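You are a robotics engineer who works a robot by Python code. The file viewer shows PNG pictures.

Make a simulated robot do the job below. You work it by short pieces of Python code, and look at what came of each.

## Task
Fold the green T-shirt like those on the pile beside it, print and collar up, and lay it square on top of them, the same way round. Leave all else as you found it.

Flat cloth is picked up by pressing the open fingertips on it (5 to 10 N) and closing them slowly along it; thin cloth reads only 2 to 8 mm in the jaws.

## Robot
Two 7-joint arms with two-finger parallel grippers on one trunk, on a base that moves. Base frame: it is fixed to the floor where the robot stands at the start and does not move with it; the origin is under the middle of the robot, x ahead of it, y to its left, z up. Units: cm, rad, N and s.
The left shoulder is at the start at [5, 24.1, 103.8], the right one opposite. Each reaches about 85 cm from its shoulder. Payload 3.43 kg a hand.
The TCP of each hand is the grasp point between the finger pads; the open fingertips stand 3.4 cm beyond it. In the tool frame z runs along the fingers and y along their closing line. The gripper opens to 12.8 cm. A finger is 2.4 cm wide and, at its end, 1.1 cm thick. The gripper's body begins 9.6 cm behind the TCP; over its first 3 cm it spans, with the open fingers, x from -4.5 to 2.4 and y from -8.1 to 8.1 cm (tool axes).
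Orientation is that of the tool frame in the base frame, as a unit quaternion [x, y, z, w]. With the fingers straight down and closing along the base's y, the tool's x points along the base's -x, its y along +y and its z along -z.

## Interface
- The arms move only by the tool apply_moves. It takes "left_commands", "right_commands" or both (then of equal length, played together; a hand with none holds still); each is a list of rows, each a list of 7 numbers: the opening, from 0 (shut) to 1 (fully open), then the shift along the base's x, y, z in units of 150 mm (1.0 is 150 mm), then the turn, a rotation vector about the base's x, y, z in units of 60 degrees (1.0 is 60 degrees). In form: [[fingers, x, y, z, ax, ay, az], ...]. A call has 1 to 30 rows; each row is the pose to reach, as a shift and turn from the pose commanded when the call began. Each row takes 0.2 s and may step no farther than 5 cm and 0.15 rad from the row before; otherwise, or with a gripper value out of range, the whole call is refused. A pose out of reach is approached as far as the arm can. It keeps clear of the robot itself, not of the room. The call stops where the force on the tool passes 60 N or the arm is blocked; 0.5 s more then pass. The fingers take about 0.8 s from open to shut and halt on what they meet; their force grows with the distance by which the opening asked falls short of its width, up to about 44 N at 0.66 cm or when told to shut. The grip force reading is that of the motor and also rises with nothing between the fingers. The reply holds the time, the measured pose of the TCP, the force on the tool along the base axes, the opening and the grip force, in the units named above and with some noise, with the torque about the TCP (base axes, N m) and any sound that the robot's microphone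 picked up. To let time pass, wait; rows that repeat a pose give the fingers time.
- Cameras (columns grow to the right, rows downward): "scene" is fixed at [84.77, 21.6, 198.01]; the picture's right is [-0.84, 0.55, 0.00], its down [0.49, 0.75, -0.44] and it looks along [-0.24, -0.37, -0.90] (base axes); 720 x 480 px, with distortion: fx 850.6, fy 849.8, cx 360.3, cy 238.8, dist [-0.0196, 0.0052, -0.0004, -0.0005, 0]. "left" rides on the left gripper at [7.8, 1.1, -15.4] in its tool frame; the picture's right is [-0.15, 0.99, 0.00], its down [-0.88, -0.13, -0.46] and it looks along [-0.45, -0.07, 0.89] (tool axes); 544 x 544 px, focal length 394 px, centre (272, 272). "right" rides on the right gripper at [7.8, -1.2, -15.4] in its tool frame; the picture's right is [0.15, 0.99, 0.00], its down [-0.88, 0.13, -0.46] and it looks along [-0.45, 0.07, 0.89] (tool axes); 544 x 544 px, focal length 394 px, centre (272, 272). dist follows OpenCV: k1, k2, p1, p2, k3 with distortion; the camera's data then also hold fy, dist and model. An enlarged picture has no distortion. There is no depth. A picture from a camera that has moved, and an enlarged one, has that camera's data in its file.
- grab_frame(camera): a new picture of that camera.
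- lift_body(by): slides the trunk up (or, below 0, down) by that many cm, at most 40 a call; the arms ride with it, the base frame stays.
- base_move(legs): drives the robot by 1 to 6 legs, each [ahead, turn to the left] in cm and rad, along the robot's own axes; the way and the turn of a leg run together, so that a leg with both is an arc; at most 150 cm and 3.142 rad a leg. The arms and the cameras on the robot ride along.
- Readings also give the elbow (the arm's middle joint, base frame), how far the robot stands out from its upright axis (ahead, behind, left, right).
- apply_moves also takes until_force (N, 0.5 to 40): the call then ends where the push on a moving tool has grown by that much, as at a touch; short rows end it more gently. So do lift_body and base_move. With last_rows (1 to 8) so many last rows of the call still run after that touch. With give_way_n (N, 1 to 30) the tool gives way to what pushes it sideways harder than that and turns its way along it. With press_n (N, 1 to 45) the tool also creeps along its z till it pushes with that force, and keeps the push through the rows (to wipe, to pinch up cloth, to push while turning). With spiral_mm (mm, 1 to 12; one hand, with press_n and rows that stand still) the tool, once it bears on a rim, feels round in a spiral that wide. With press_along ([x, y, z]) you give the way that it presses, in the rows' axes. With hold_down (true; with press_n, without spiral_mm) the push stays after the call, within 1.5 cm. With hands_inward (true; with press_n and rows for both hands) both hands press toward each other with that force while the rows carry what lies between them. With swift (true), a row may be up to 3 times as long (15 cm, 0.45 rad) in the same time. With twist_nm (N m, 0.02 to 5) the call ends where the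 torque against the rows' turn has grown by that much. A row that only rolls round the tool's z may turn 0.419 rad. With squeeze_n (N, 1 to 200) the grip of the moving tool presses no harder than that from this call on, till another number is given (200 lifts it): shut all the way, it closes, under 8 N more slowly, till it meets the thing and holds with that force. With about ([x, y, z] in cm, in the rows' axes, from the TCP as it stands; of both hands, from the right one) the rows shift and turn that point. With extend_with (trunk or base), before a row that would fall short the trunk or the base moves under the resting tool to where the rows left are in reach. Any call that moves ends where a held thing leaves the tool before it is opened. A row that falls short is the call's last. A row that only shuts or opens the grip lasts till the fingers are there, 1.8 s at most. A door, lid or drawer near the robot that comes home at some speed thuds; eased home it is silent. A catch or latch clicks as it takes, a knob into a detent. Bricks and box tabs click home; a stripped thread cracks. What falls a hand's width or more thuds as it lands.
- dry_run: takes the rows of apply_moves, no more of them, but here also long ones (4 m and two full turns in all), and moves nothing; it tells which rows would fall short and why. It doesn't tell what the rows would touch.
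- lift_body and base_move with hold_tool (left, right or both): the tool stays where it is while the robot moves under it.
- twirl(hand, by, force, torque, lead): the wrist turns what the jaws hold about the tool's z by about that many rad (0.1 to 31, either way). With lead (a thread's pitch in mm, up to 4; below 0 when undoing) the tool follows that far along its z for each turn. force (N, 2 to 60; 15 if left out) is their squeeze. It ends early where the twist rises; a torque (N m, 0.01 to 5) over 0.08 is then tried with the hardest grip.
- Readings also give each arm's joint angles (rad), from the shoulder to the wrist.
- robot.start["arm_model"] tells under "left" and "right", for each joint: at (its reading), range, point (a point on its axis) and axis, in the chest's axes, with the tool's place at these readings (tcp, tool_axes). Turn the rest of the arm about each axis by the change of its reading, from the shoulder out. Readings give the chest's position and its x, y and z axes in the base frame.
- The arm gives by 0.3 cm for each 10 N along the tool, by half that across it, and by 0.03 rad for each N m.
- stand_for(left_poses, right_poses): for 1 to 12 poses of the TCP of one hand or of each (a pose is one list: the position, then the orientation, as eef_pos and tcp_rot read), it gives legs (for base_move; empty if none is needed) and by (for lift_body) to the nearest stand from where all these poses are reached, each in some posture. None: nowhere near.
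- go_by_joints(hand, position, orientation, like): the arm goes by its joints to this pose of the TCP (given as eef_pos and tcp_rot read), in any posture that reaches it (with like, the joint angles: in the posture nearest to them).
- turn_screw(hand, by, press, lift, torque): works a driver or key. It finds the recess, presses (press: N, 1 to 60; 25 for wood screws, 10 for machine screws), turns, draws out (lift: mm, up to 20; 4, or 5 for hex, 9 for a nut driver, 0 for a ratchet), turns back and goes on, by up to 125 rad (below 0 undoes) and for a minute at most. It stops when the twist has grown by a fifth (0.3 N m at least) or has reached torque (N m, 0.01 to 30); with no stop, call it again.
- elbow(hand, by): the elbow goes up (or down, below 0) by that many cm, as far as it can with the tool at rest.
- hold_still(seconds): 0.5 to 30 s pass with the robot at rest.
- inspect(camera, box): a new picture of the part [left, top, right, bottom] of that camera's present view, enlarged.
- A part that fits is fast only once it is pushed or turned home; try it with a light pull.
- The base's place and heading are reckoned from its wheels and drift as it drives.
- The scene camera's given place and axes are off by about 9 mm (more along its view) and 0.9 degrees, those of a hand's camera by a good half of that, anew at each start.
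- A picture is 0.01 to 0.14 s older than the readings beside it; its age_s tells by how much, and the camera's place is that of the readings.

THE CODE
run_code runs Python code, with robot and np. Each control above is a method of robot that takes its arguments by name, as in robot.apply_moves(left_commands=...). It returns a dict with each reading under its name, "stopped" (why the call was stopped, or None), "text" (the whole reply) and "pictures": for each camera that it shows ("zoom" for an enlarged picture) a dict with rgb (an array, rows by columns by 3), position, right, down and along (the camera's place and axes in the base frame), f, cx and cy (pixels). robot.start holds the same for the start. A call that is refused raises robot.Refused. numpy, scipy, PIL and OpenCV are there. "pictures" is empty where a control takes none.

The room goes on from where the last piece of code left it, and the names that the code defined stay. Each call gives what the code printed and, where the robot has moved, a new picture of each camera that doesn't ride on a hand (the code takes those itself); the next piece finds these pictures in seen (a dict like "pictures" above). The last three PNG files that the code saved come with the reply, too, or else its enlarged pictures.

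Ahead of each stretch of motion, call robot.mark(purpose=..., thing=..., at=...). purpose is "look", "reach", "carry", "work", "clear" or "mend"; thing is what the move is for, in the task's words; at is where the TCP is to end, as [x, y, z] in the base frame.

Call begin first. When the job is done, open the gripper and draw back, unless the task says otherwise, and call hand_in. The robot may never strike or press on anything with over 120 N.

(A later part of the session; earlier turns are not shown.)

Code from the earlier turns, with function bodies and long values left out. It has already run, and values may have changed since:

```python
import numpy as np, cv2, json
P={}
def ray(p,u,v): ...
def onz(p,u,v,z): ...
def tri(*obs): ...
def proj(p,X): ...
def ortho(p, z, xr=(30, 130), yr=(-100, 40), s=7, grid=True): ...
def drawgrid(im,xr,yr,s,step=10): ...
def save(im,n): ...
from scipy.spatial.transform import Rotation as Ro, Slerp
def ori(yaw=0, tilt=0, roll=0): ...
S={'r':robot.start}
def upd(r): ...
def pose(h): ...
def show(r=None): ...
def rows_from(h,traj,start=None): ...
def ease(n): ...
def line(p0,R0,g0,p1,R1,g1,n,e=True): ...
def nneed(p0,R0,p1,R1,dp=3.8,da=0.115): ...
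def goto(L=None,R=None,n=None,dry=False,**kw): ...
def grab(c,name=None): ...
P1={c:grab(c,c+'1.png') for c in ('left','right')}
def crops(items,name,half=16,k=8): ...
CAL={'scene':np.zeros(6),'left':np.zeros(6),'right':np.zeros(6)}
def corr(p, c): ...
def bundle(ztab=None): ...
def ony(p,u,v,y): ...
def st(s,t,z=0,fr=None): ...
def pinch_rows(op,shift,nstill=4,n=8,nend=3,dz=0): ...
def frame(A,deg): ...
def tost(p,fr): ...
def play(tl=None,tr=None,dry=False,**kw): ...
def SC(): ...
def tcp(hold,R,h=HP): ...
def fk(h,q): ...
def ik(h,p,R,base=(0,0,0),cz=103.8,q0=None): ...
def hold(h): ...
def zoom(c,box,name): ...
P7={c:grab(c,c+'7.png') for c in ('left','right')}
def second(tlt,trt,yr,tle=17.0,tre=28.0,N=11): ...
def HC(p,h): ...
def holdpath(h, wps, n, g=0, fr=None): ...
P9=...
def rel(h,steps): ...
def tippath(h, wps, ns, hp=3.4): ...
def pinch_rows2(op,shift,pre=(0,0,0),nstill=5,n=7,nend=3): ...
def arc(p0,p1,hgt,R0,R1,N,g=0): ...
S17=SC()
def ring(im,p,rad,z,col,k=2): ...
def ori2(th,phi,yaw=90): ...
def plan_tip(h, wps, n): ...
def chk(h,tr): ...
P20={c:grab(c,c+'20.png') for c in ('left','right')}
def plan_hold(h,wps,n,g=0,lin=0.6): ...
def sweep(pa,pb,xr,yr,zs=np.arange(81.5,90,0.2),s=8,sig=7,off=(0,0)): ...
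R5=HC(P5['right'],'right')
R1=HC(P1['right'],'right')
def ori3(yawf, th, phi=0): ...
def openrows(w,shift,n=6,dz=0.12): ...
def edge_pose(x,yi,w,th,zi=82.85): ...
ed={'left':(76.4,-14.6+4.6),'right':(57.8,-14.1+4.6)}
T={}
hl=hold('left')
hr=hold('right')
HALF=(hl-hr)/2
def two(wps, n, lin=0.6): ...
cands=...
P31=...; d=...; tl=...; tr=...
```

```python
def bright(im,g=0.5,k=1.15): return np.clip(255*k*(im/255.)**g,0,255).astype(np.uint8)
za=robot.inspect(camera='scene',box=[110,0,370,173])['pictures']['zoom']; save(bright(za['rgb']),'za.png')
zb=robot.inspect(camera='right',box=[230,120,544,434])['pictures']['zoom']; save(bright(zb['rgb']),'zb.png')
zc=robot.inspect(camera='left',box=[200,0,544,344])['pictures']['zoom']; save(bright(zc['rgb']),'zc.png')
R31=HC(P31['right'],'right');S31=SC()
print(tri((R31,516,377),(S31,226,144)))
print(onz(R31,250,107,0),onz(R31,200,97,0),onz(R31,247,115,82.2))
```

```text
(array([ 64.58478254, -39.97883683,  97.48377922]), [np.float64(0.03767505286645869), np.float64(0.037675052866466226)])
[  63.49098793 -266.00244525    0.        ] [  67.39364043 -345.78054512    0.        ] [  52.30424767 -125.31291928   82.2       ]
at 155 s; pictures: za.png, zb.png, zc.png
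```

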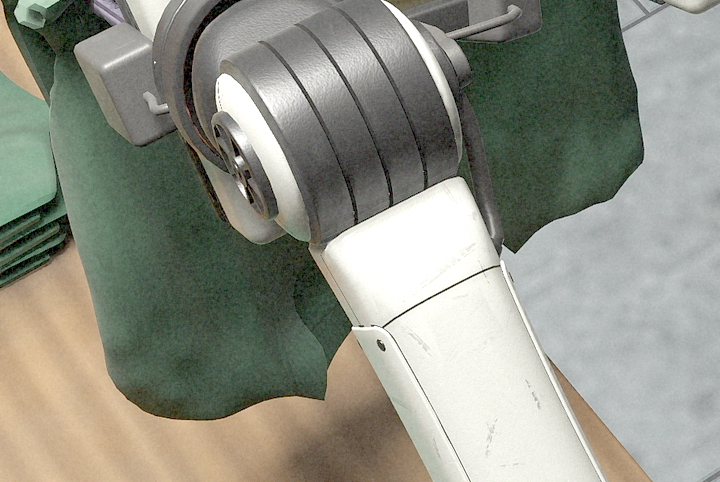

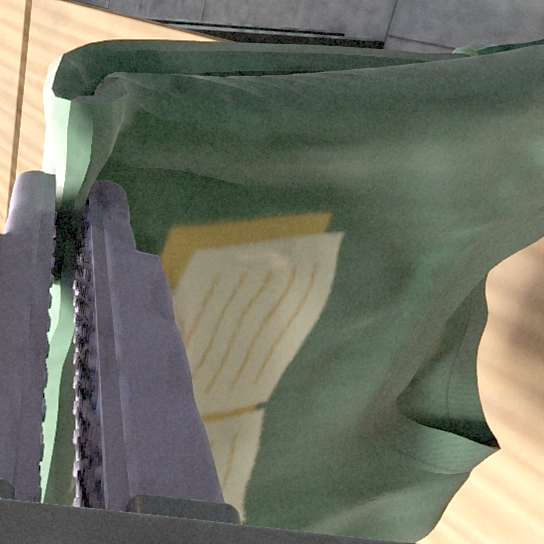

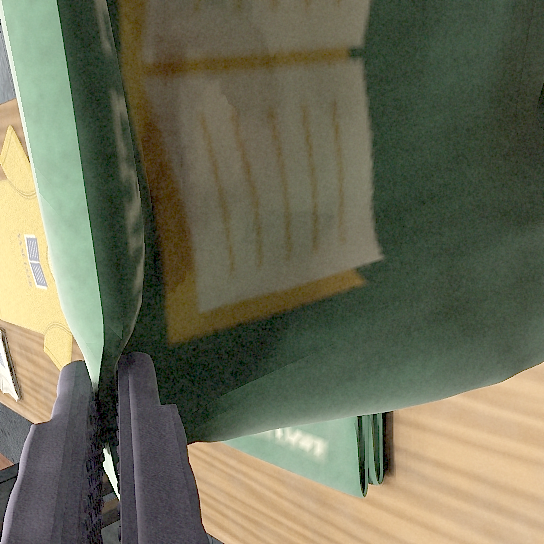

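```python
R0=HC(P['right'],'right')
ims=[]
for z in (15,25,35):
    row=[bright(ortho(p,z,xr=(30,110),yr=(-140,-60),s=4),0.45,1.2) for p in (R0,R1,R5)]
    ims.append(np.hstack(row))
save(np.vstack(ims),'b.png')
s19=corr(seen['scene'],CAL['scene'])
for z in (5,10,15): print(z,np.round(onz(s19,640,425,z),1),np.round(onz(s19,675,415,z),1),np.round(onz(s19,610,428,z),1))
R9=HC(P9['right'],'right');R7=HC(P7['right'],'right');R20=HC(P20['right'],'right')
print([np.round(onz(R9,447,40,z),1) for z in (5,10,15)])
```

```text
5 [ 5.5 20.9  5. ] [-2.8 23.7  5. ] [11.7 17.6  5. ]
10 [ 7.6 21.  10. ] [-0.5 23.7 10. ] [13.6 17.7 10. ]
15 [ 9.6 21.  15. ] [ 1.8 23.7 15. ] [15.5 17.8 15. ]
[array([-23.3,  -2.1,   5. ]), array([-18.5,  -3.8,  10. ]), array([-13.7,  -5.4,  15. ])]
at 155 s; pictures: b.png
```

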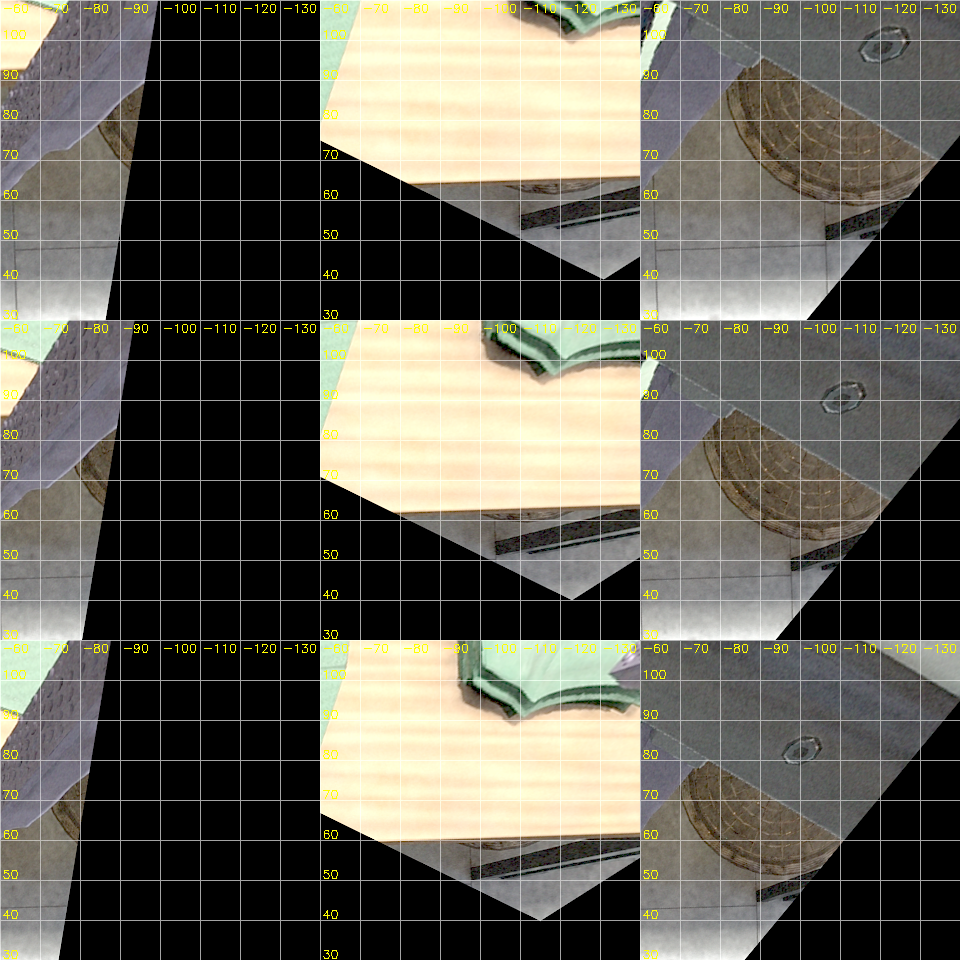

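```python
robot.mark(purpose='carry',thing='folded green T-shirt to the pile',at=[80,-92,128])
r=upd(robot.base_move(legs=[[0,np.radians(-88.3)+0.712],[77,0],[0,np.radians(90.2)]])); show()
P32={c:grab(c,c+'32.png') for c in ('left','right')}
```

```text
t 165.4 stopped None base [28.91, -76.52, 0.034] chest [28.89, -76.71, 103.72] out [63.0, 28.0, 35.0, 32.0]
left [88.47, -78.38, 128.06] z [ 0.58 -0.62 -0.53] F [-1.4, 2.4, -2.4] w 0.67 g 36.2 q [2.161, 0.187, -1.25, 0.885, -1.344, 1.236, -1.553] el [58.1, -47.7, 121.4]
right [74.85, -91.02, 128.07] z [ 0.57 -0.62 -0.53] F [-0.2, 0.4, 0.2] w 0.72 g 20.6 q [2.773, 0.093, -1.993, 1.262, 1.712, -1.957, -0.021] el [46.7, -101.2, 132.4]
at 167 s; pictures: scene, left32.png, right32.png
```

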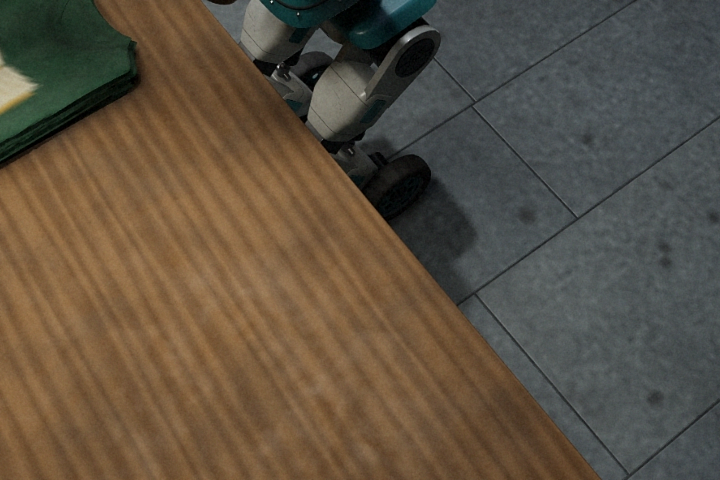

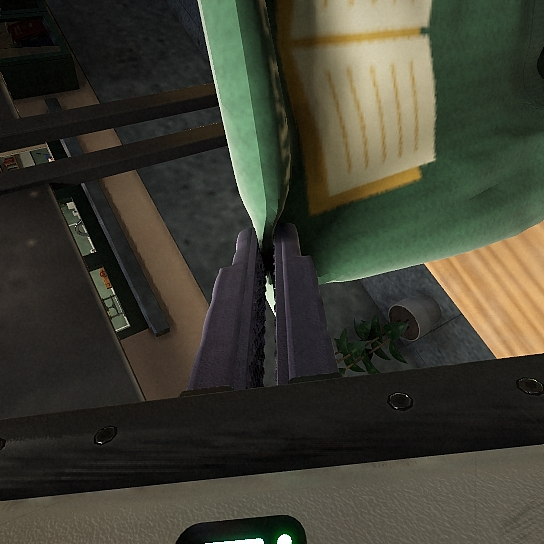

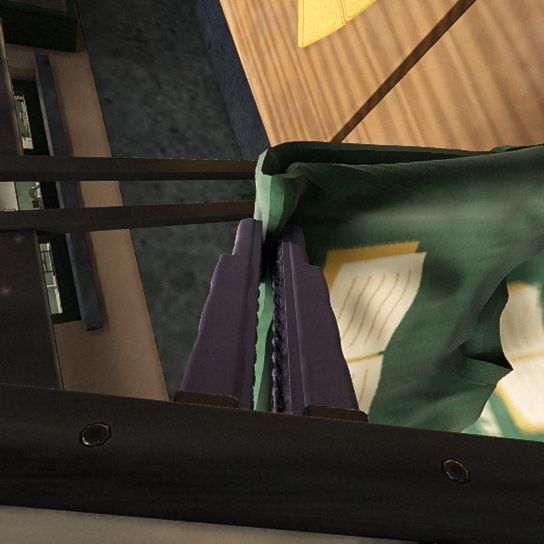

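```python
za=robot.inspect(camera='scene',box=[230,0,410,120])['pictures']['zoom']; ZA=corr(za,CAL['scene'])
im=bright(za['rgb'],0.6,1.1).copy()
bx,by,bh=S['r']['robot x, y, heading']; ch=np.array(S['r']['chest position'])
for p in [(14,7.5,83.5),(11.9,12.4,83.5),(14,-7.5,83.5),(14,0,83.5)]:
    w=Ro.from_euler('z',bh).apply(p)+[ch[0],ch[1],0]; u,v=proj(ZA,w); cv2.circle(im,(int(u),int(v)),7,(255,0,0),1); print(w,u,v)
save(im,'za.png')
# same screws in the earlier scene picture, base at 24.7,0
im=bright(cv2.resize(S17['rgb'][200:380,470:650],None,fx=4,fy=4,interpolation=cv2.INTER_CUBIC),0.6,1.1).copy()
for p in [(14,7.5,83.5),(11.9,12.4,83.5),(14,-7.5,83.5),(11.9,-12.4,83.5)]:
    u,v=proj(S17,np.array(p)+[24.7,0,0]); cv2.circle(im,(int((u-470+0.5)*4),int((v-200+0.5)*4)),7,(255,0,0),1)
save(im,'zb.png')
R32=HC(P32['right'],'right'); R1=HC(P1['right'],'right')
save(np.hstack([ortho(R32,82.2,xr=(45,135),yr=(-150,-60),s=6),ortho(R1,82.2,xr=(45,135),yr=(-150,-60),s=6)]),'o.png')
```

```text
[ 42.62695791 -68.73842629  83.5       ] 136.34908884869765 37.56108652808075
[ 40.36160369 -63.91264446  83.5       ] 240.2294973416457 87.75623452039713
[ 43.13685965 -83.72975712  83.5       ] -47.62731615875555 -175.613273866844
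[ 42.88190878 -76.2340917   83.5       ] 42.74382142695947 -70.89979469968614
at 167 s; pictures: za.png, zb.png, o.png
```

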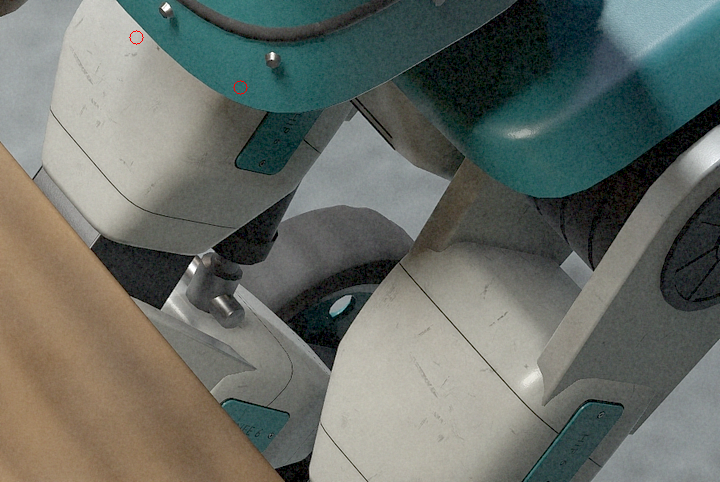

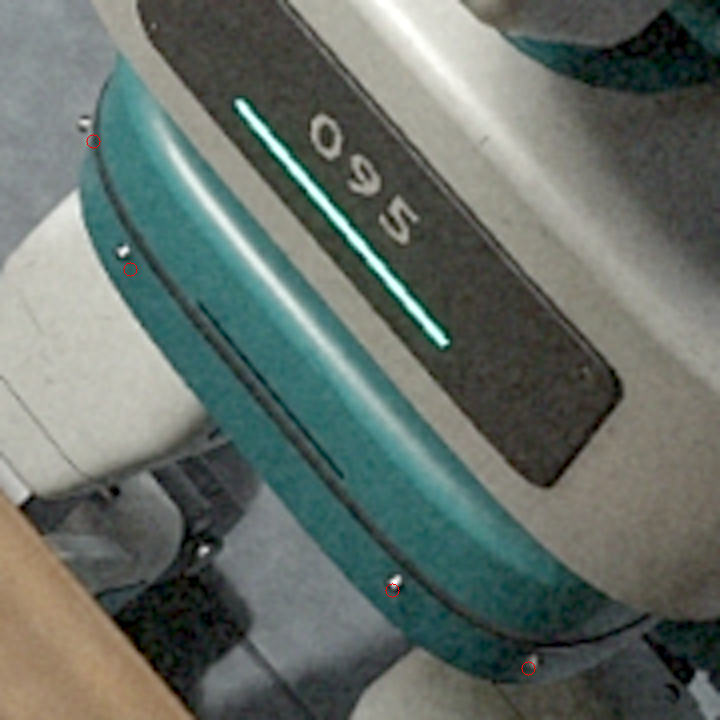

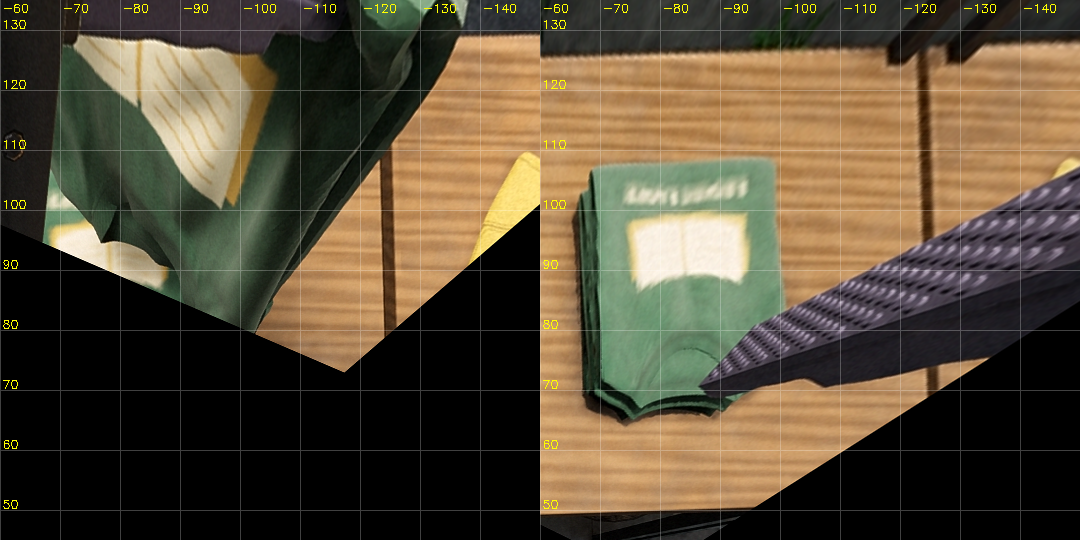

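```python
for (u,v),p in (((167,10),(14,7.5,83.5)),((272,60),(11.9,12.4,83.5))):
    w=Ro.from_euler('z',bh).apply(p)+[ch[0],ch[1],0]; print('odo - true',np.round(w-onz(ZA,u,v,83.5),2))
for th,cx in ((45,70),(38,70),(45,73),(52,76)):
    tl,tr=two([((76,-83.5,125),68,(58+th)/2,0.5),((cx,-81.5,121),92.5,th,1)],16)
    print(th,cx,chk('left',tl),chk('right',tr)); d=play(tl,tr,dry=True)
    if 'every row' in d['text']:
        robot.mark(purpose='carry',thing='folded green T-shirt onto the pile',at=list(map(float,tr[-1][0])))
        play(tl,tr)
        P33={c:grab(c,c+'33.png') for c in ('left','right')}
        save(np.hstack([ortho(HC(P33[h],h),86.8,xr=(55,115),yr=(-105,-55),s=10) for h in ('left','right')]),'o.png'); break
```

```text
odo - true [1.9  0.56 0.  ]
odo - true [1.94 0.51 0.  ]
45 70 (np.float64(1.68), 0.068) (np.float64(0.62), 0.068)
left hand would fall short: row 16 (row 16: the arm would meet the robot's body; short by 0.3 cm and 0.017 rad; no clear posture reaches the last pose from here; it does with the base -10.0 cm ahead and 0.0 to the left and the trunk moved by 15.0; it does with the tool turned by [-0.192, 0.0, -0.192] rad about the base axes; with extend_with the robot looks for a place from which the rows are in reach)
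38 70 (np.float64(1.66), 0.071) (np.float64(0.6), 0.071)
every row is in reach
t 170.3 stopped None base [28.91, -76.52, 0.034] chest [28.89, -76.69, 103.72] out [43.0, 28.0, 36.0, 47.0]
left [68.01, -72.33, 123.04] z [ 0.62  0.03 -0.79] F [-0.3, 0.6, -0.5] w 0.65 g 35.3 q [2.555, 0.257, -1.426, 1.48, -1.276, 1.822, -0.283] el [49.5, -45.9, 129.3]
right [68.81, -90.74, 123.07] z [ 0.61  0.03 -0.79] F [-1.9, 2.2, 0.2] w 0.7 g 20.0 q [2.73, 0.623, -1.665, 1.681, 1.997, -1.717, -0.508] el [46.0, -116.7, 127.8]
at 172 s; pictures: scene, left33.png, right33.png, o.png
```

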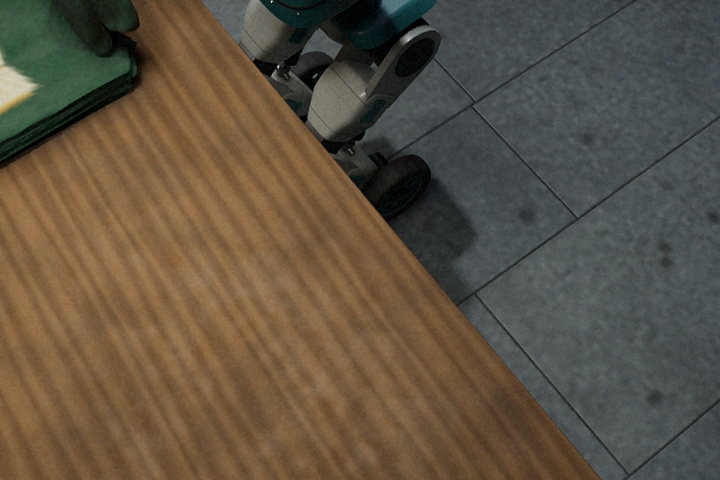

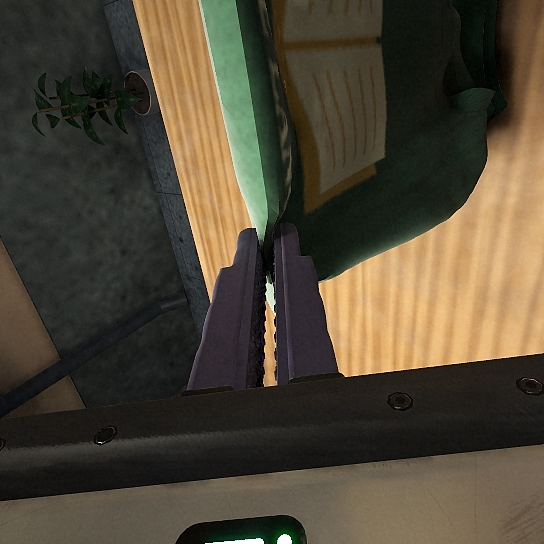

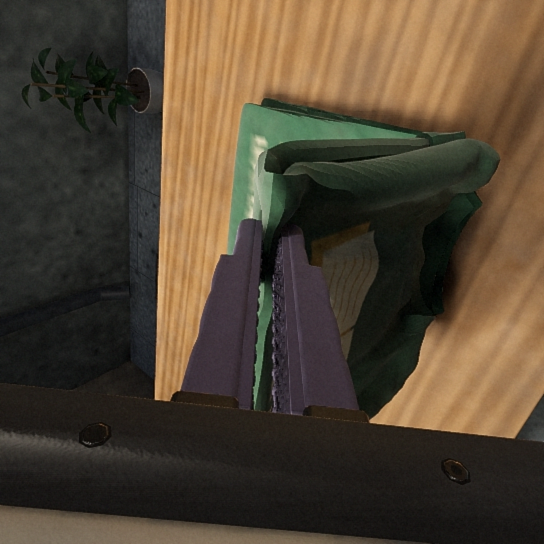

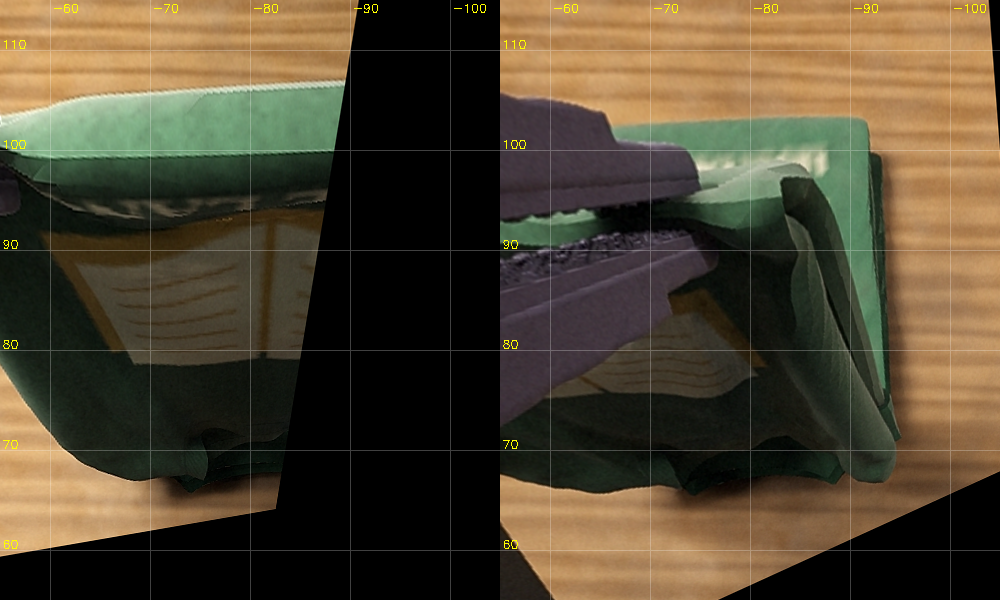

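```python
za=robot.inspect(camera='scene',box=[50,0,170,80])['pictures']['zoom']; save(bright(za['rgb'],0.55),'za.png'); ZA=corr(za,CAL['scene'])
zb=robot.inspect(camera='right',box=[340,90,530,280])['pictures']['zoom']; save(bright(zb['rgb'],0.55),'zb.png'); ZB=HC(zb,'right')
zc=robot.inspect(camera='left',box=[340,0,544,204])['pictures']['zoom']; save(bright(zc['rgb'],0.55),'zc.png'); ZC=HC(zc,'left')
def shifted(p,d):
    q=dict(p); q['position']=np.array(p['position'])+d; return q
OFF=np.array([1.9,0.4,0]); ZAo=shifted(ZA,OFF)
R33=HC(P33['right'],'right')
for uv in [(432,140),(430,150),(497,155),(478,195)]:
    print(uv,[np.round(onz(R33,*uv,z),1).tolist() for z in (89,92,95)])
```

```text
(432, 140) [[73.6, -93.6, 89.0], [72.8, -93.9, 92.0], [72.0, -94.2, 95.0]]
(430, 150) [[73.5, -92.6, 89.0], [72.6, -93.0, 92.0], [71.8, -93.3, 95.0]]
(497, 155) [[66.9, -93.8, 89.0], [66.5, -94.1, 92.0], [66.1, -94.4, 95.0]]
(478, 195) [[67.0, -89.6, 89.0], [66.6, -90.1, 92.0], [66.2, -90.7, 95.0]]
at 177 s; pictures: za.png, zb.png, zc.png
```

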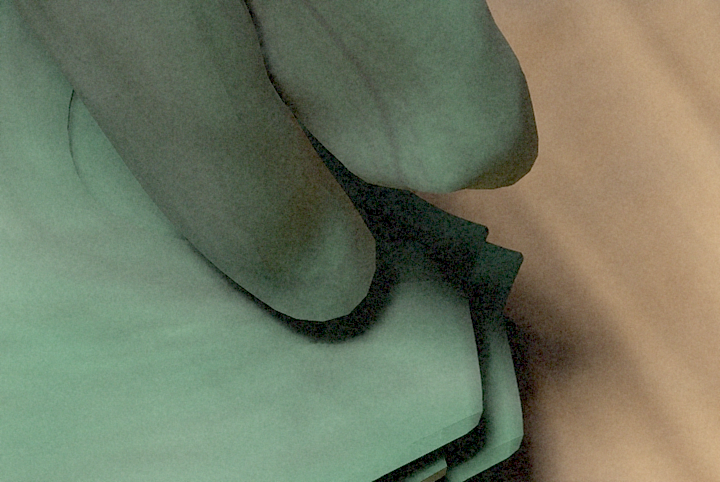

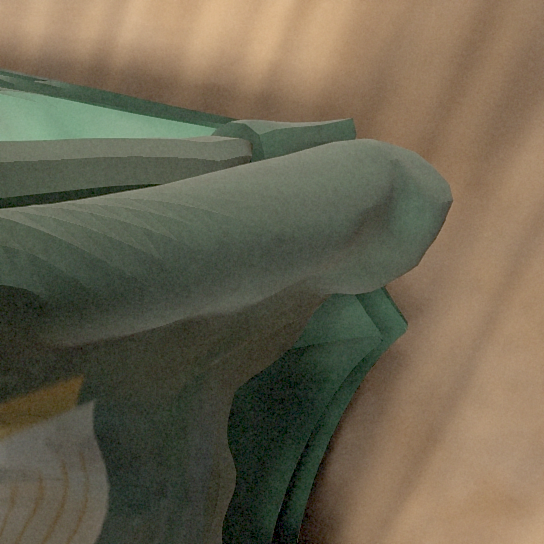

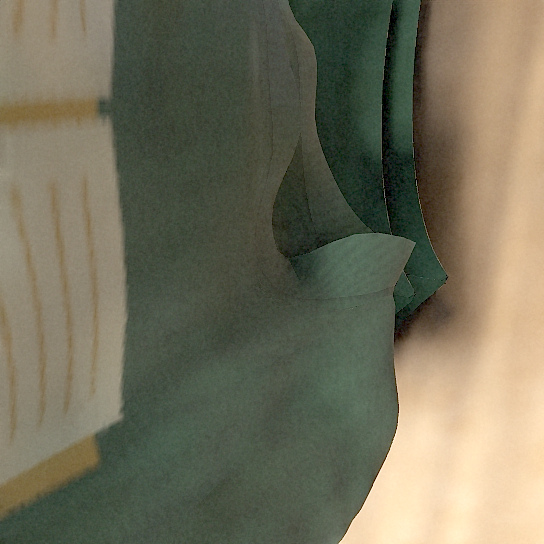

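```python
for z in (88,89,90,92): print(z,np.round(onz(ZAo,325,320,z),1),np.round(onz(ZAo,480,188,z),1))
print('neck',tri((ZC,415,242),(HC(P33['right'],'right'),435,316)))
print('shadow',np.round(onz(ZAo,330,340,86.6),1))
for th,cx,cz in ((30,66,122),(25,65,122),(20,64,121.5),(15,63,121.5),(30,63,121.5)):
    tl,tr=two([((cx,-81.3,cz),93,th,1)],6)
    print(th,cx); d=play(tl,tr,dry=True)
```

```text
88 [ 72.3 -71.4  88. ] [ 66.7 -73.1  88. ]
89 [ 72.4 -70.6  89. ] [ 66.9 -72.2  89. ]
90 [ 72.5 -69.7  90. ] [ 67.1 -71.4  90. ]
92 [ 72.8 -68.   92. ] [ 67.5 -69.6  92. ]
neck (array([ 65.69320942, -76.04763197,  92.44844151]), [np.float64(0.1758943924117611), np.float64(0.17589439241179408)])
shadow [ 72.3 -71.9  86.6]
30 66
every row is in reach
25 65
every row is in reach
20 64
every row is in reach
15 63
every row is in reach
30 63
left hand would fall short: row 6 (row 6: the arm would meet the robot's body; short by 1.2 cm and 0.017 rad; the last pose is in reach with the trunk moved by -5.0 cm; with extend_with the robot looks for a place from which the rows are in reach)
at 178 s; pictures: scene
```

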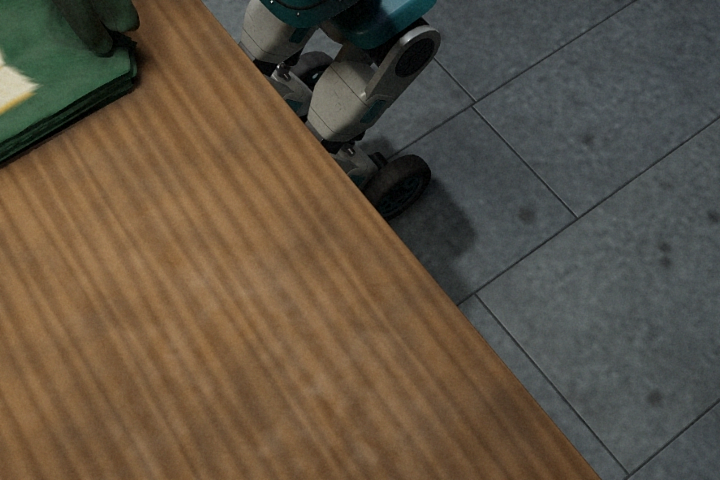

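```python
tl,tr=two([((66.3,-80.8,121.8),93,30,1)],4)
play(tl,tr)
W=[((67.6,-80.7,119.7),93,30,0.06),((70.8,-80.5,116.6),93,30,0.16),((77.6,-80.1,110.0),93,29,0.38),((86,-79.6,102),93,27,0.64),((93.3,-79.2,94.9),93,23,0.87),((97.4,-78.9,90.8),93,21,1)]
tl,tr=two(W,24)
print(chk('left',tl),chk('right',tr)); d=play(tl,tr,dry=True)
if 'every row' in d['text']:
    robot.mark(purpose='carry',thing='folded green T-shirt onto the pile',at=list(map(float,tr[-1][0])))
    play(tl,tr)
    P34={c:grab(c,c+'34.png') for c in ('left','right')}
    za=robot.inspect(camera='scene',box=[0,0,240,180])['pictures']['zoom']; save(bright(za['rgb'],0.7,1.1),'za.png')
```

```text
t 179.0 stopped None base [28.91, -76.52, 0.034] chest [28.9, -76.71, 103.73] out [39.0, 28.0, 36.0, 45.0]
left [64.52, -71.73, 124.0] z [ 0.5   0.03 -0.87] F [-1.6, 1.1, -1.1] w 0.65 g 34.8 q [2.634, 0.248, -1.466, 1.389, -1.082, 1.887, -0.307] el [47.5, -46.3, 130.5]
right [65.44, -90.03, 124.01] z [ 0.5   0.02 -0.86] F [-2.1, 1.4, -1.0] w 0.7 g 19.6 q [2.744, 0.564, -1.632, 1.573, 2.133, -1.841, -0.517] el [45.9, -115.1, 128.8]
(np.float64(2.26), 0.015) (np.float64(2.25), 0.015)
every row is in reach
t 185.1 stopped None base [28.9, -76.52, 0.034] chest [28.85, -76.7, 103.71] out [70.0, 28.0, 30.0, 37.0]
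left [95.95, -69.79, 93.33] z [ 0.36  0.01 -0.93] F [-1.0, 0.8, 0.1] w 0.65 g 35.5 q [1.866, 0.007, -1.792, 0.73, -1.456, 1.37, -0.834] el [62.9, -53.1, 112.3]
right [96.89, -88.13, 93.25] z [ 0.36  0.03 -0.93] F [-2.5, 0.9, 1.2] w 0.72 g 19.6 q [1.929, 0.257, -1.904, 0.935, 1.778, -1.29, -0.934] el [63.7, -105.7, 113.8]
at 186 s; pictures: scene, left34.png, right34.png, za.png
```

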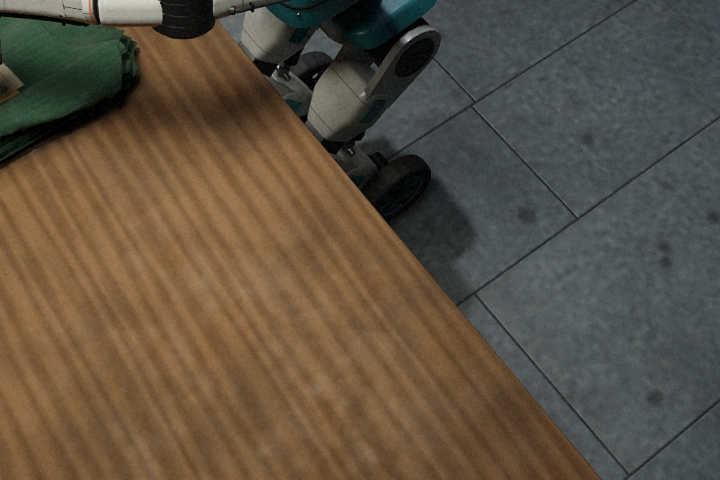

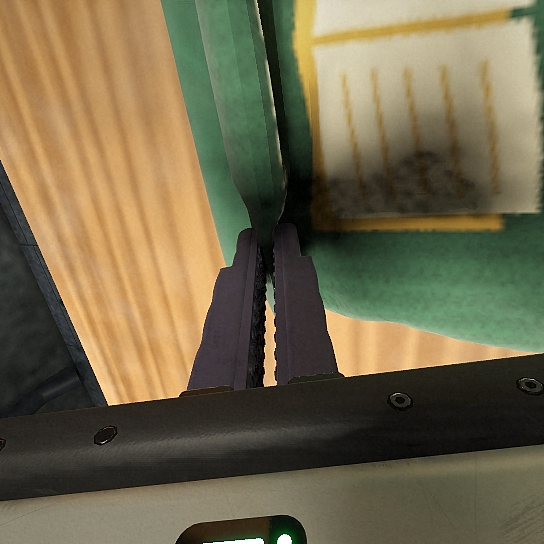

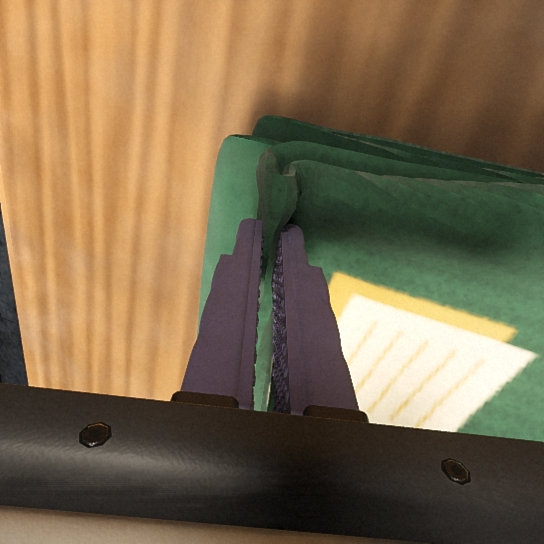

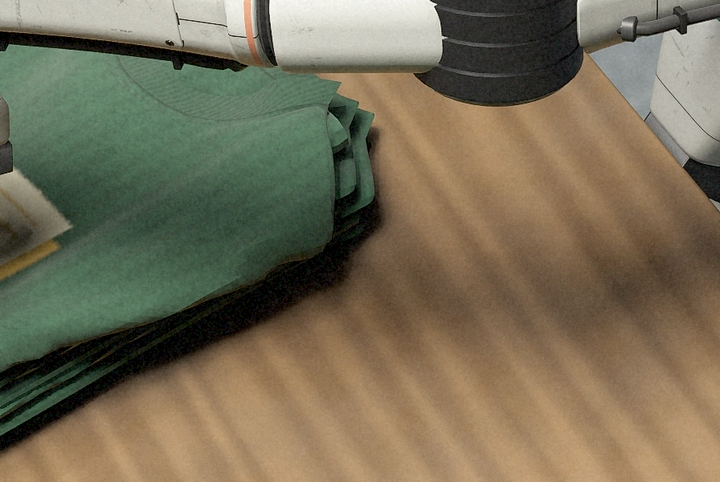

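```python
ZA=shifted(corr(za,CAL['scene']),OFF); S0=shifted(corr(P['scene'],CAL['scene']),OFF)
PILE=np.array([[101.9,-65.1],[102.5,-91.9],[70.5,-94.4],[67,-88.7],[69,-85],[69.2,-80.8],[68.7,-76.5],[66.7,-73.2],[70,-67.1]])
def over(p,z,xr=(60,110),yr=(-102,-58),s=11):
    im=bright(ortho(p,z,xr,yr,s),0.75,1.05).copy()
    pts=np.stack([(yr[1]-PILE[:,1])*s,(xr[1]-PILE[:,0])*s],-1).astype(np.int32); cv2.polylines(im,[pts],True,(255,60,60),1)
    return im
save(np.vstack([np.hstack([over(S0,86.7),over(ZA,88.6)]),np.hstack([over(HC(P34['left'],'left'),88.8),over(HC(P34['right'],'right'),88.5)])]),'o.png')
```

```text
at 186 s; pictures: o.png
```

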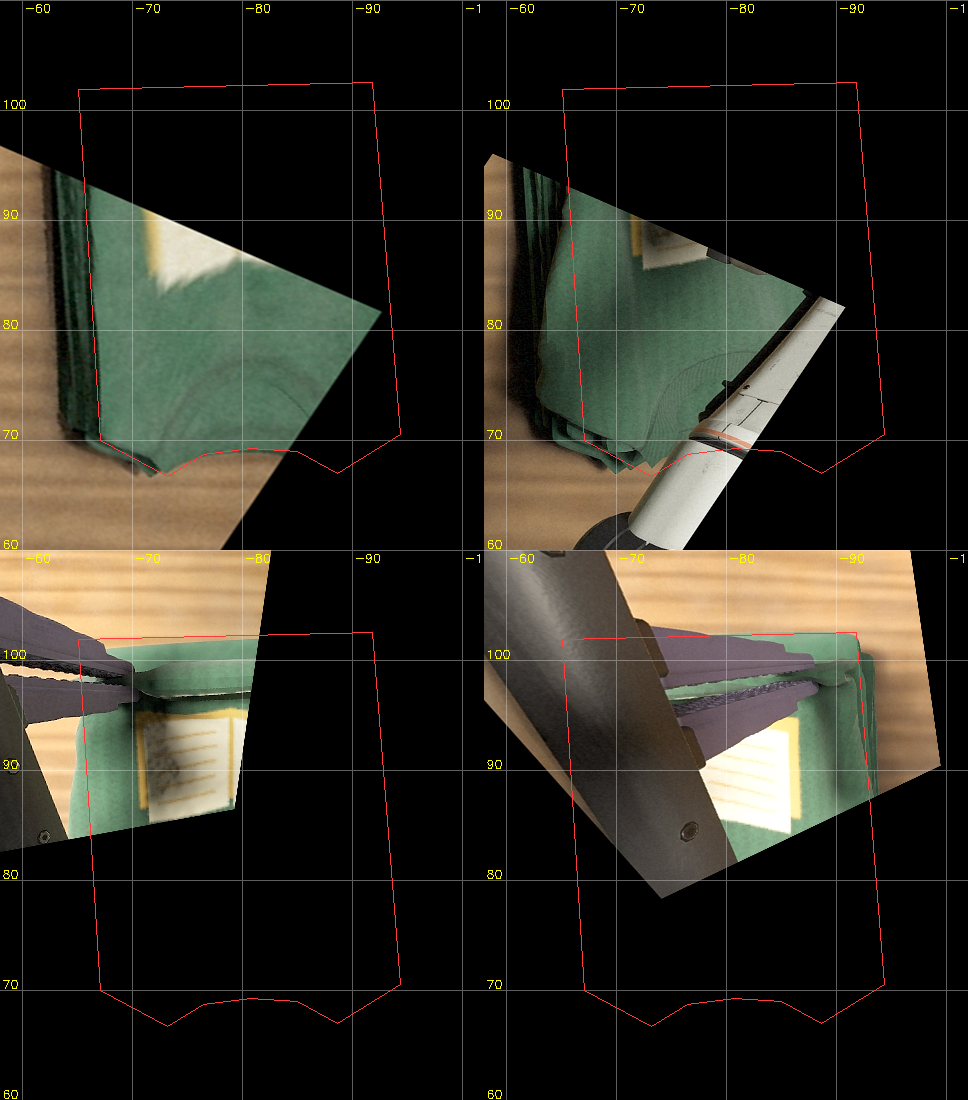

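```python
def relpose(h,dx,z,w,th):
    # inner fingertip's inner edge at start + dx along the pile axis, height z
    R=ori3(93,th); c=INN[h]+np.array([np.cos(np.radians(3)),np.sin(np.radians(3)),0])*dx; c[2]=z
    out=np.array([np.cos(np.radians(3))*np.cos(np.radians(th)),np.sin(np.radians(3))*np.cos(np.radians(th)),np.sin(np.radians(th))])
    return (tcp(c+out*max(w,0.7)/2,R,3.4),R,w/12.8)
INN={}
for h in ('left','right'):
    p,R=pose(h); INN[h]=p+3.4*R.apply([0,0,1])-np.array([0.33,0.02,0.12])
print(INN)
seq=[(0,89.6,0,21),(0,89.2,0,22),(0,89.2,2.0,23),(0,89.2,3.6,25),(0,89.2,5.2,27),(0.5,89.2,6,29),(1.3,89.3,6,31)]
T={h:[relpose(h,*s_) for s_ in seq] for h in INN}
d=play(T['left'],T['right'],dry=True)
if 'every row' in d['text']:
    robot.mark(purpose='clear',thing='folded green T-shirt on the pile',at=list(map(float,T['right'][-1][0])))
    play(T['left'],T['right'])
    P35={c:grab(c,c+'35.png') for c in ('left','right')}
```

```text
{'left': array([ 96.84413479, -69.76319805,  90.03835948]), 'right': array([ 97.77777588, -88.06171339,  89.95679541])}
every row is in reach
t 187.6 stopped None base [28.9, -76.52, 0.034] chest [28.84, -76.7, 103.79] out [76.0, 28.0, 30.0, 38.0]
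left [98.92, -69.59, 93.85] z [ 0.51  0.03 -0.86] F [-1.9, 0.7, 0.2] w 6.05 g 0.3 q [1.869, 0.031, -1.834, 0.799, -1.562, 1.222, -0.757] el [62.9, -52.4, 112.4]
right [99.88, -87.91, 93.82] z [ 0.51  0.02 -0.86] F [-4.3, 1.6, 1.6] w 6.05 g 0.4 q [1.941, 0.267, -1.957, 0.993, 1.677, -1.124, -0.853] el [63.5, -106.0, 114.1]
at 188 s; pictures: scene, left35.png, right35.png
```

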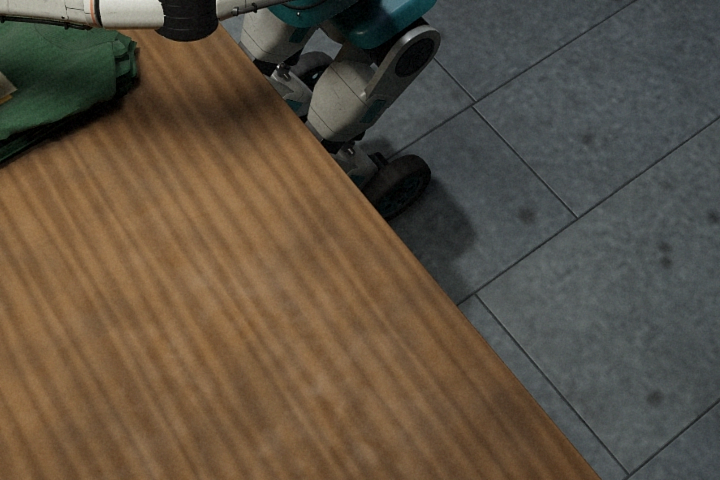

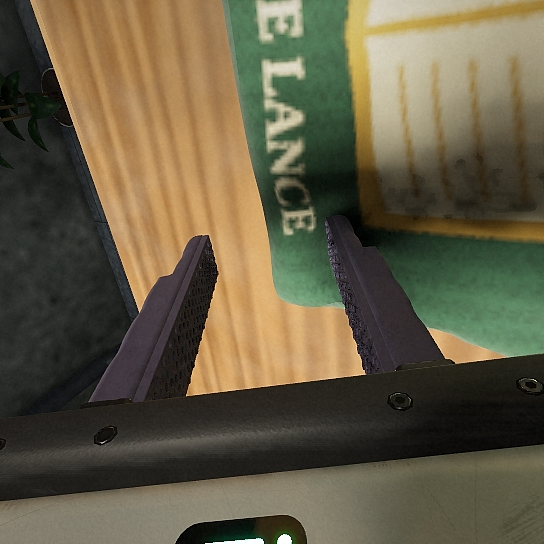

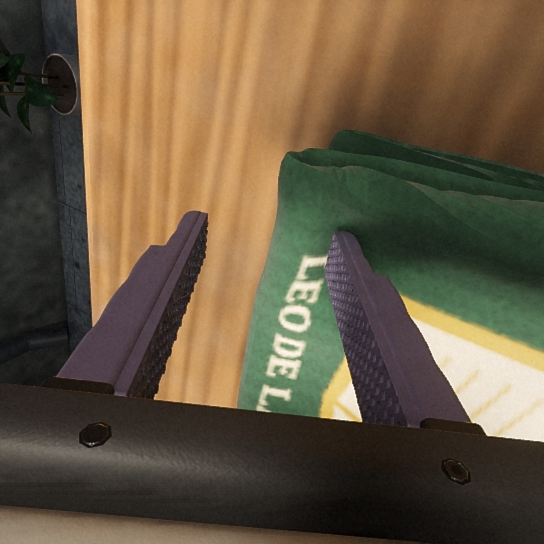

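```python
tl=plan_tip('left',[((97.5,-69.5,96),ori3(88,29),7),((82,-66,106),ori(45,12),7),((66,-68,111),ori(-8,8),7)],20)
tr=plan_tip('right',[((98.5,-88,96),ori3(93,29),7),((89,-93,107),ori3(93,14),9),((82,-96,113),ori3(93,2),12.8)],20)
print(chk('left',tl),chk('right',tr)); d=play(tl,tr,dry=True)
if 'every row' in d['text'] and chk('left',tl)[1]<0.149:
    robot.mark(purpose='clear',thing='folded green T-shirt on the pile',at=list(map(float,tl[-1][0])))
    play(tl,tr)
    P36={c:grab(c,c+'36.png') for c in ('left','right')}
    za=robot.inspect(camera='scene',box=[0,0,240,180])['pictures']['zoom']; ZA=shifted(corr(za,CAL['scene']),OFF)
    save(np.vstack([np.hstack([over(S0,86.7),over(ZA,88.6)]),np.hstack([over(HC(P36['left'],'left'),88.6),over(HC(P36['right'],'right'),88.6)])]),'o.png')
```

```text
(np.float64(2.76), 0.11) (np.float64(1.72), 0.035)
every row is in reach
t 192.2 stopped None base [28.9, -76.52, 0.034] chest [28.89, -76.71, 103.72] out [60.0, 28.0, 40.0, 37.0]
left [65.51, -67.98, 114.26] z [ 0.14 -0.02 -0.99] F [0.0, 1.1, 0.1] w 6.84 g 0.0 q [2.426, 0.389, -1.552, 1.506, -0.895, 1.857, -2.084] el [52.0, -41.8, 126.0]
right [81.96, -96.04, 116.34] z [ 0.04  0.   -1.  ] F [-3.2, 2.4, 1.3] w 12.8 g 0.0 q [2.375, 0.248, -2.023, 0.668, 2.218, -2.011, -1.196] el [56.7, -105.7, 125.1]
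at 192 s; pictures: scene, left36.png, right36.png, o.png
```

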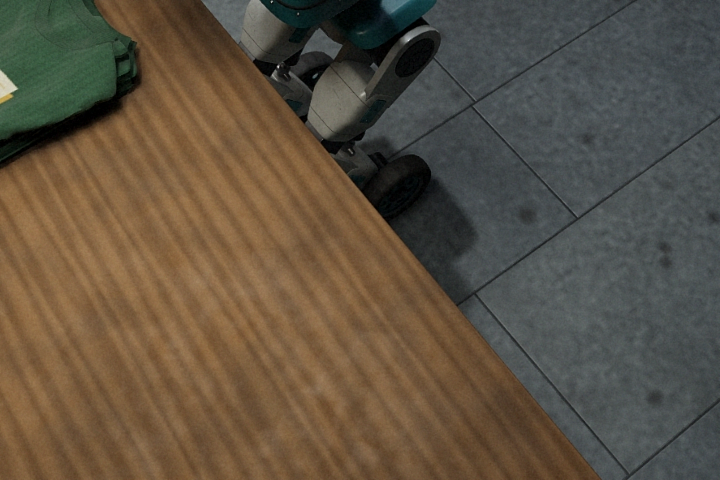

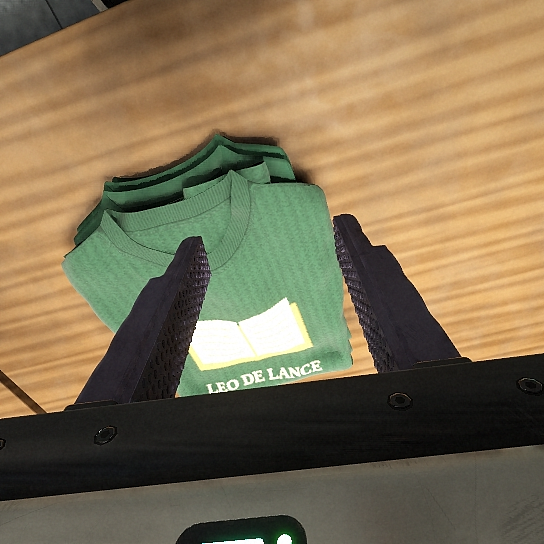

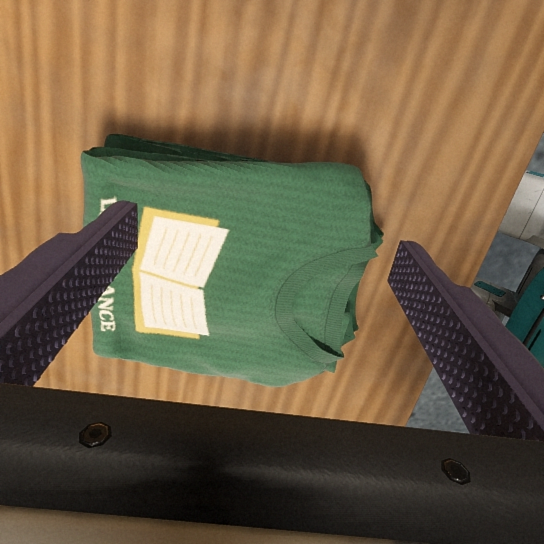

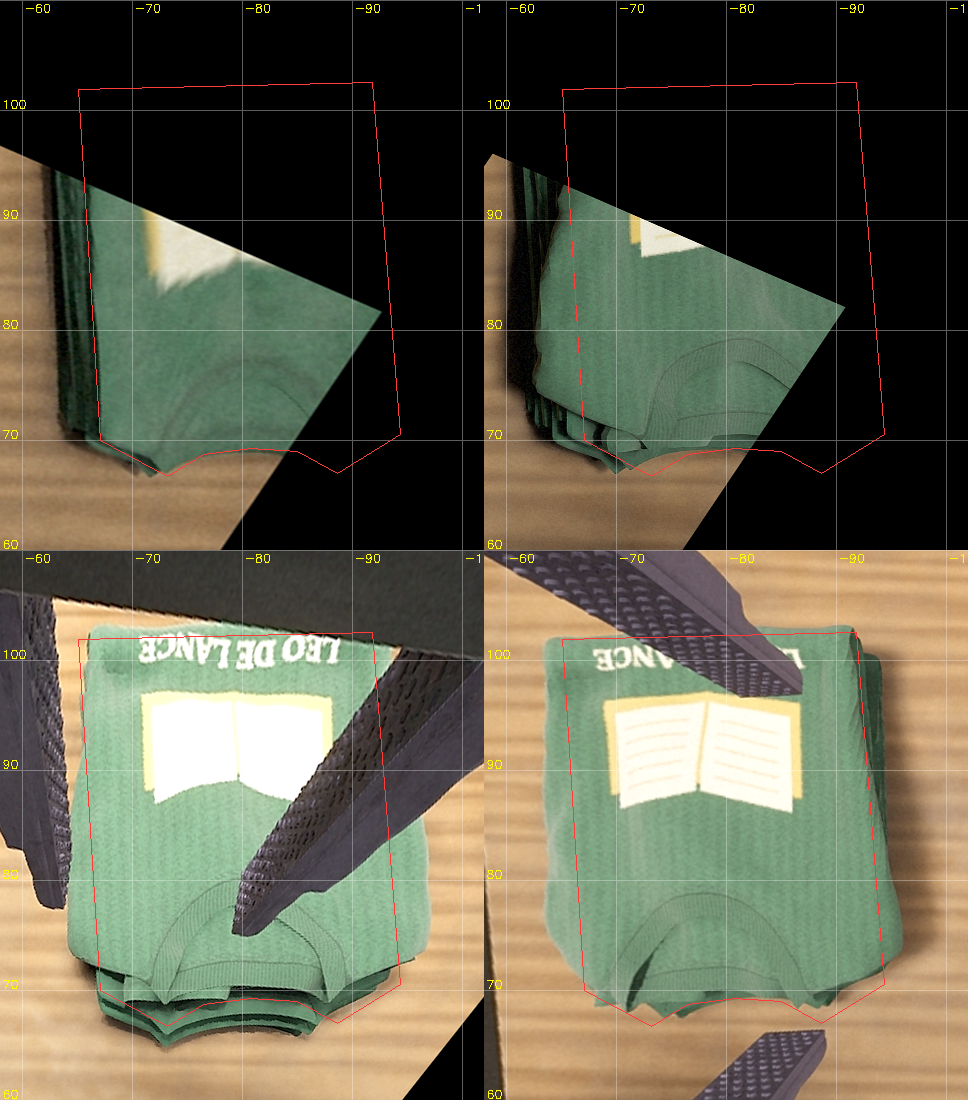

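```python
zl=robot.inspect(camera='left',box=[50,110,370,430])['pictures']['zoom']; zr=robot.inspect(camera='right',box=[70,100,400,430])['pictures']['zoom']
ZL=HC(zl,'left');ZR=HC(zr,'right')
save(bright(zl['rgb'],0.8,1.0),'zl.png'); save(bright(zr['rgb'],0.8,1.0),'zr.png'); save(bright(za['rgb'],0.65,1.1),'za.png')
xr,yr=(66,104),(-98,-62)
Hh,Cc=sweep(ZL,ZR,xr,yr,zs=np.arange(85,95,0.2),s=8,sig=8)
for i in range(8,Hh.shape[0],16):
    print(f'{xr[1]-i/8:4.0f}',' '.join(f'{Hh[i,j]:4.1f}' if Cc[i,j]>0.6 else '   .' for j in range(8,Hh.shape[1],16)))
print('   y',' '.join(f'{yr[1]-j/8:4.0f}' for j in range(8,Hh.shape[1],16)))
```

```text
103    .    .    . 89.8 90.2    .    .    .    .    .    .    .    . 91.6 94.8 94.6 94.0 93.6
 101    .    .    .    .    .    .    .    .    .    .    .    .    .    . 94.8 94.4 93.8    .
  99    .    .    .    .    .    .    .    .    .    .    .    .    .    . 94.8    .    .    .
  97    .    . 90.6    . 89.4 89.4 89.0 88.6 88.6 88.8 89.0 89.2 94.8    .    .    .    .    .
  95    . 90.2 90.4    .    . 89.4 89.0 88.6 88.8 88.8 89.2 89.4 94.8    .    .    .    .    .
  93 94.8 94.8 90.4 90.6 90.6 90.4 89.8    .    . 89.4 89.4 90.0 90.0    .    .    .    .    .
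  91 94.6 94.8 90.6 90.4 90.4 90.4 89.8 89.8    .    .    . 90.0    .    .    .    .    .    .
  89 93.6 94.8 90.8 90.4 90.4 90.2 90.2 90.0 90.0 89.8 89.6    .    .    .    .    .    .    .
  87    . 94.8    . 90.2 90.2 89.4 90.0 90.0 90.0 89.8 89.6    .    .    .    .    .    .    .
  85    . 94.8    .    .    . 88.8 90.0 90.2 90.0    .    .    .    .    .    .    .    . 87.4
  83 94.6 94.6    .    .    .    .    .    .    .    .    .    .    .    .    .    .    . 87.6
  81    . 94.6 94.6    .    .    .    .    .    .    .    .    .    .    .    .    .    . 87.6
  79    . 94.6 94.6    .    .    .    .    .    .    .    .    .    .    .    .    . 89.6    .
  77    . 94.2    .    .    .    .    .    .    .    .    .    .    .    .    .    . 89.6    .
  75    .    .    .    .    .    .    .    .    .    .    .    .    .    .    .    .    .    .
  73    .    .    .    .    .    . 91.2    .    .    .    .    .    . 90.0 90.6    . 85.2    .
  71    .    .    .    .    .    .    .    . 89.2 89.2    .    .    . 89.8 90.6 85.0 85.0    .
  69 90.8 87.4    .    .    .    .    .    . 89.4 89.2 88.8 88.4    . 87.2 85.0    .    .    .
  67 90.8    .    .    . 92.8 93.2    .    .    .    .    .    .    . 85.0    .    .    .    .
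   y  -63  -65  -67  -69  -71  -73  -75  -77  -79  -81  -83  -85  -87  -89  -91  -93  -95  -97
at 192 s; pictures: zl.png, zr.png, za.png
```

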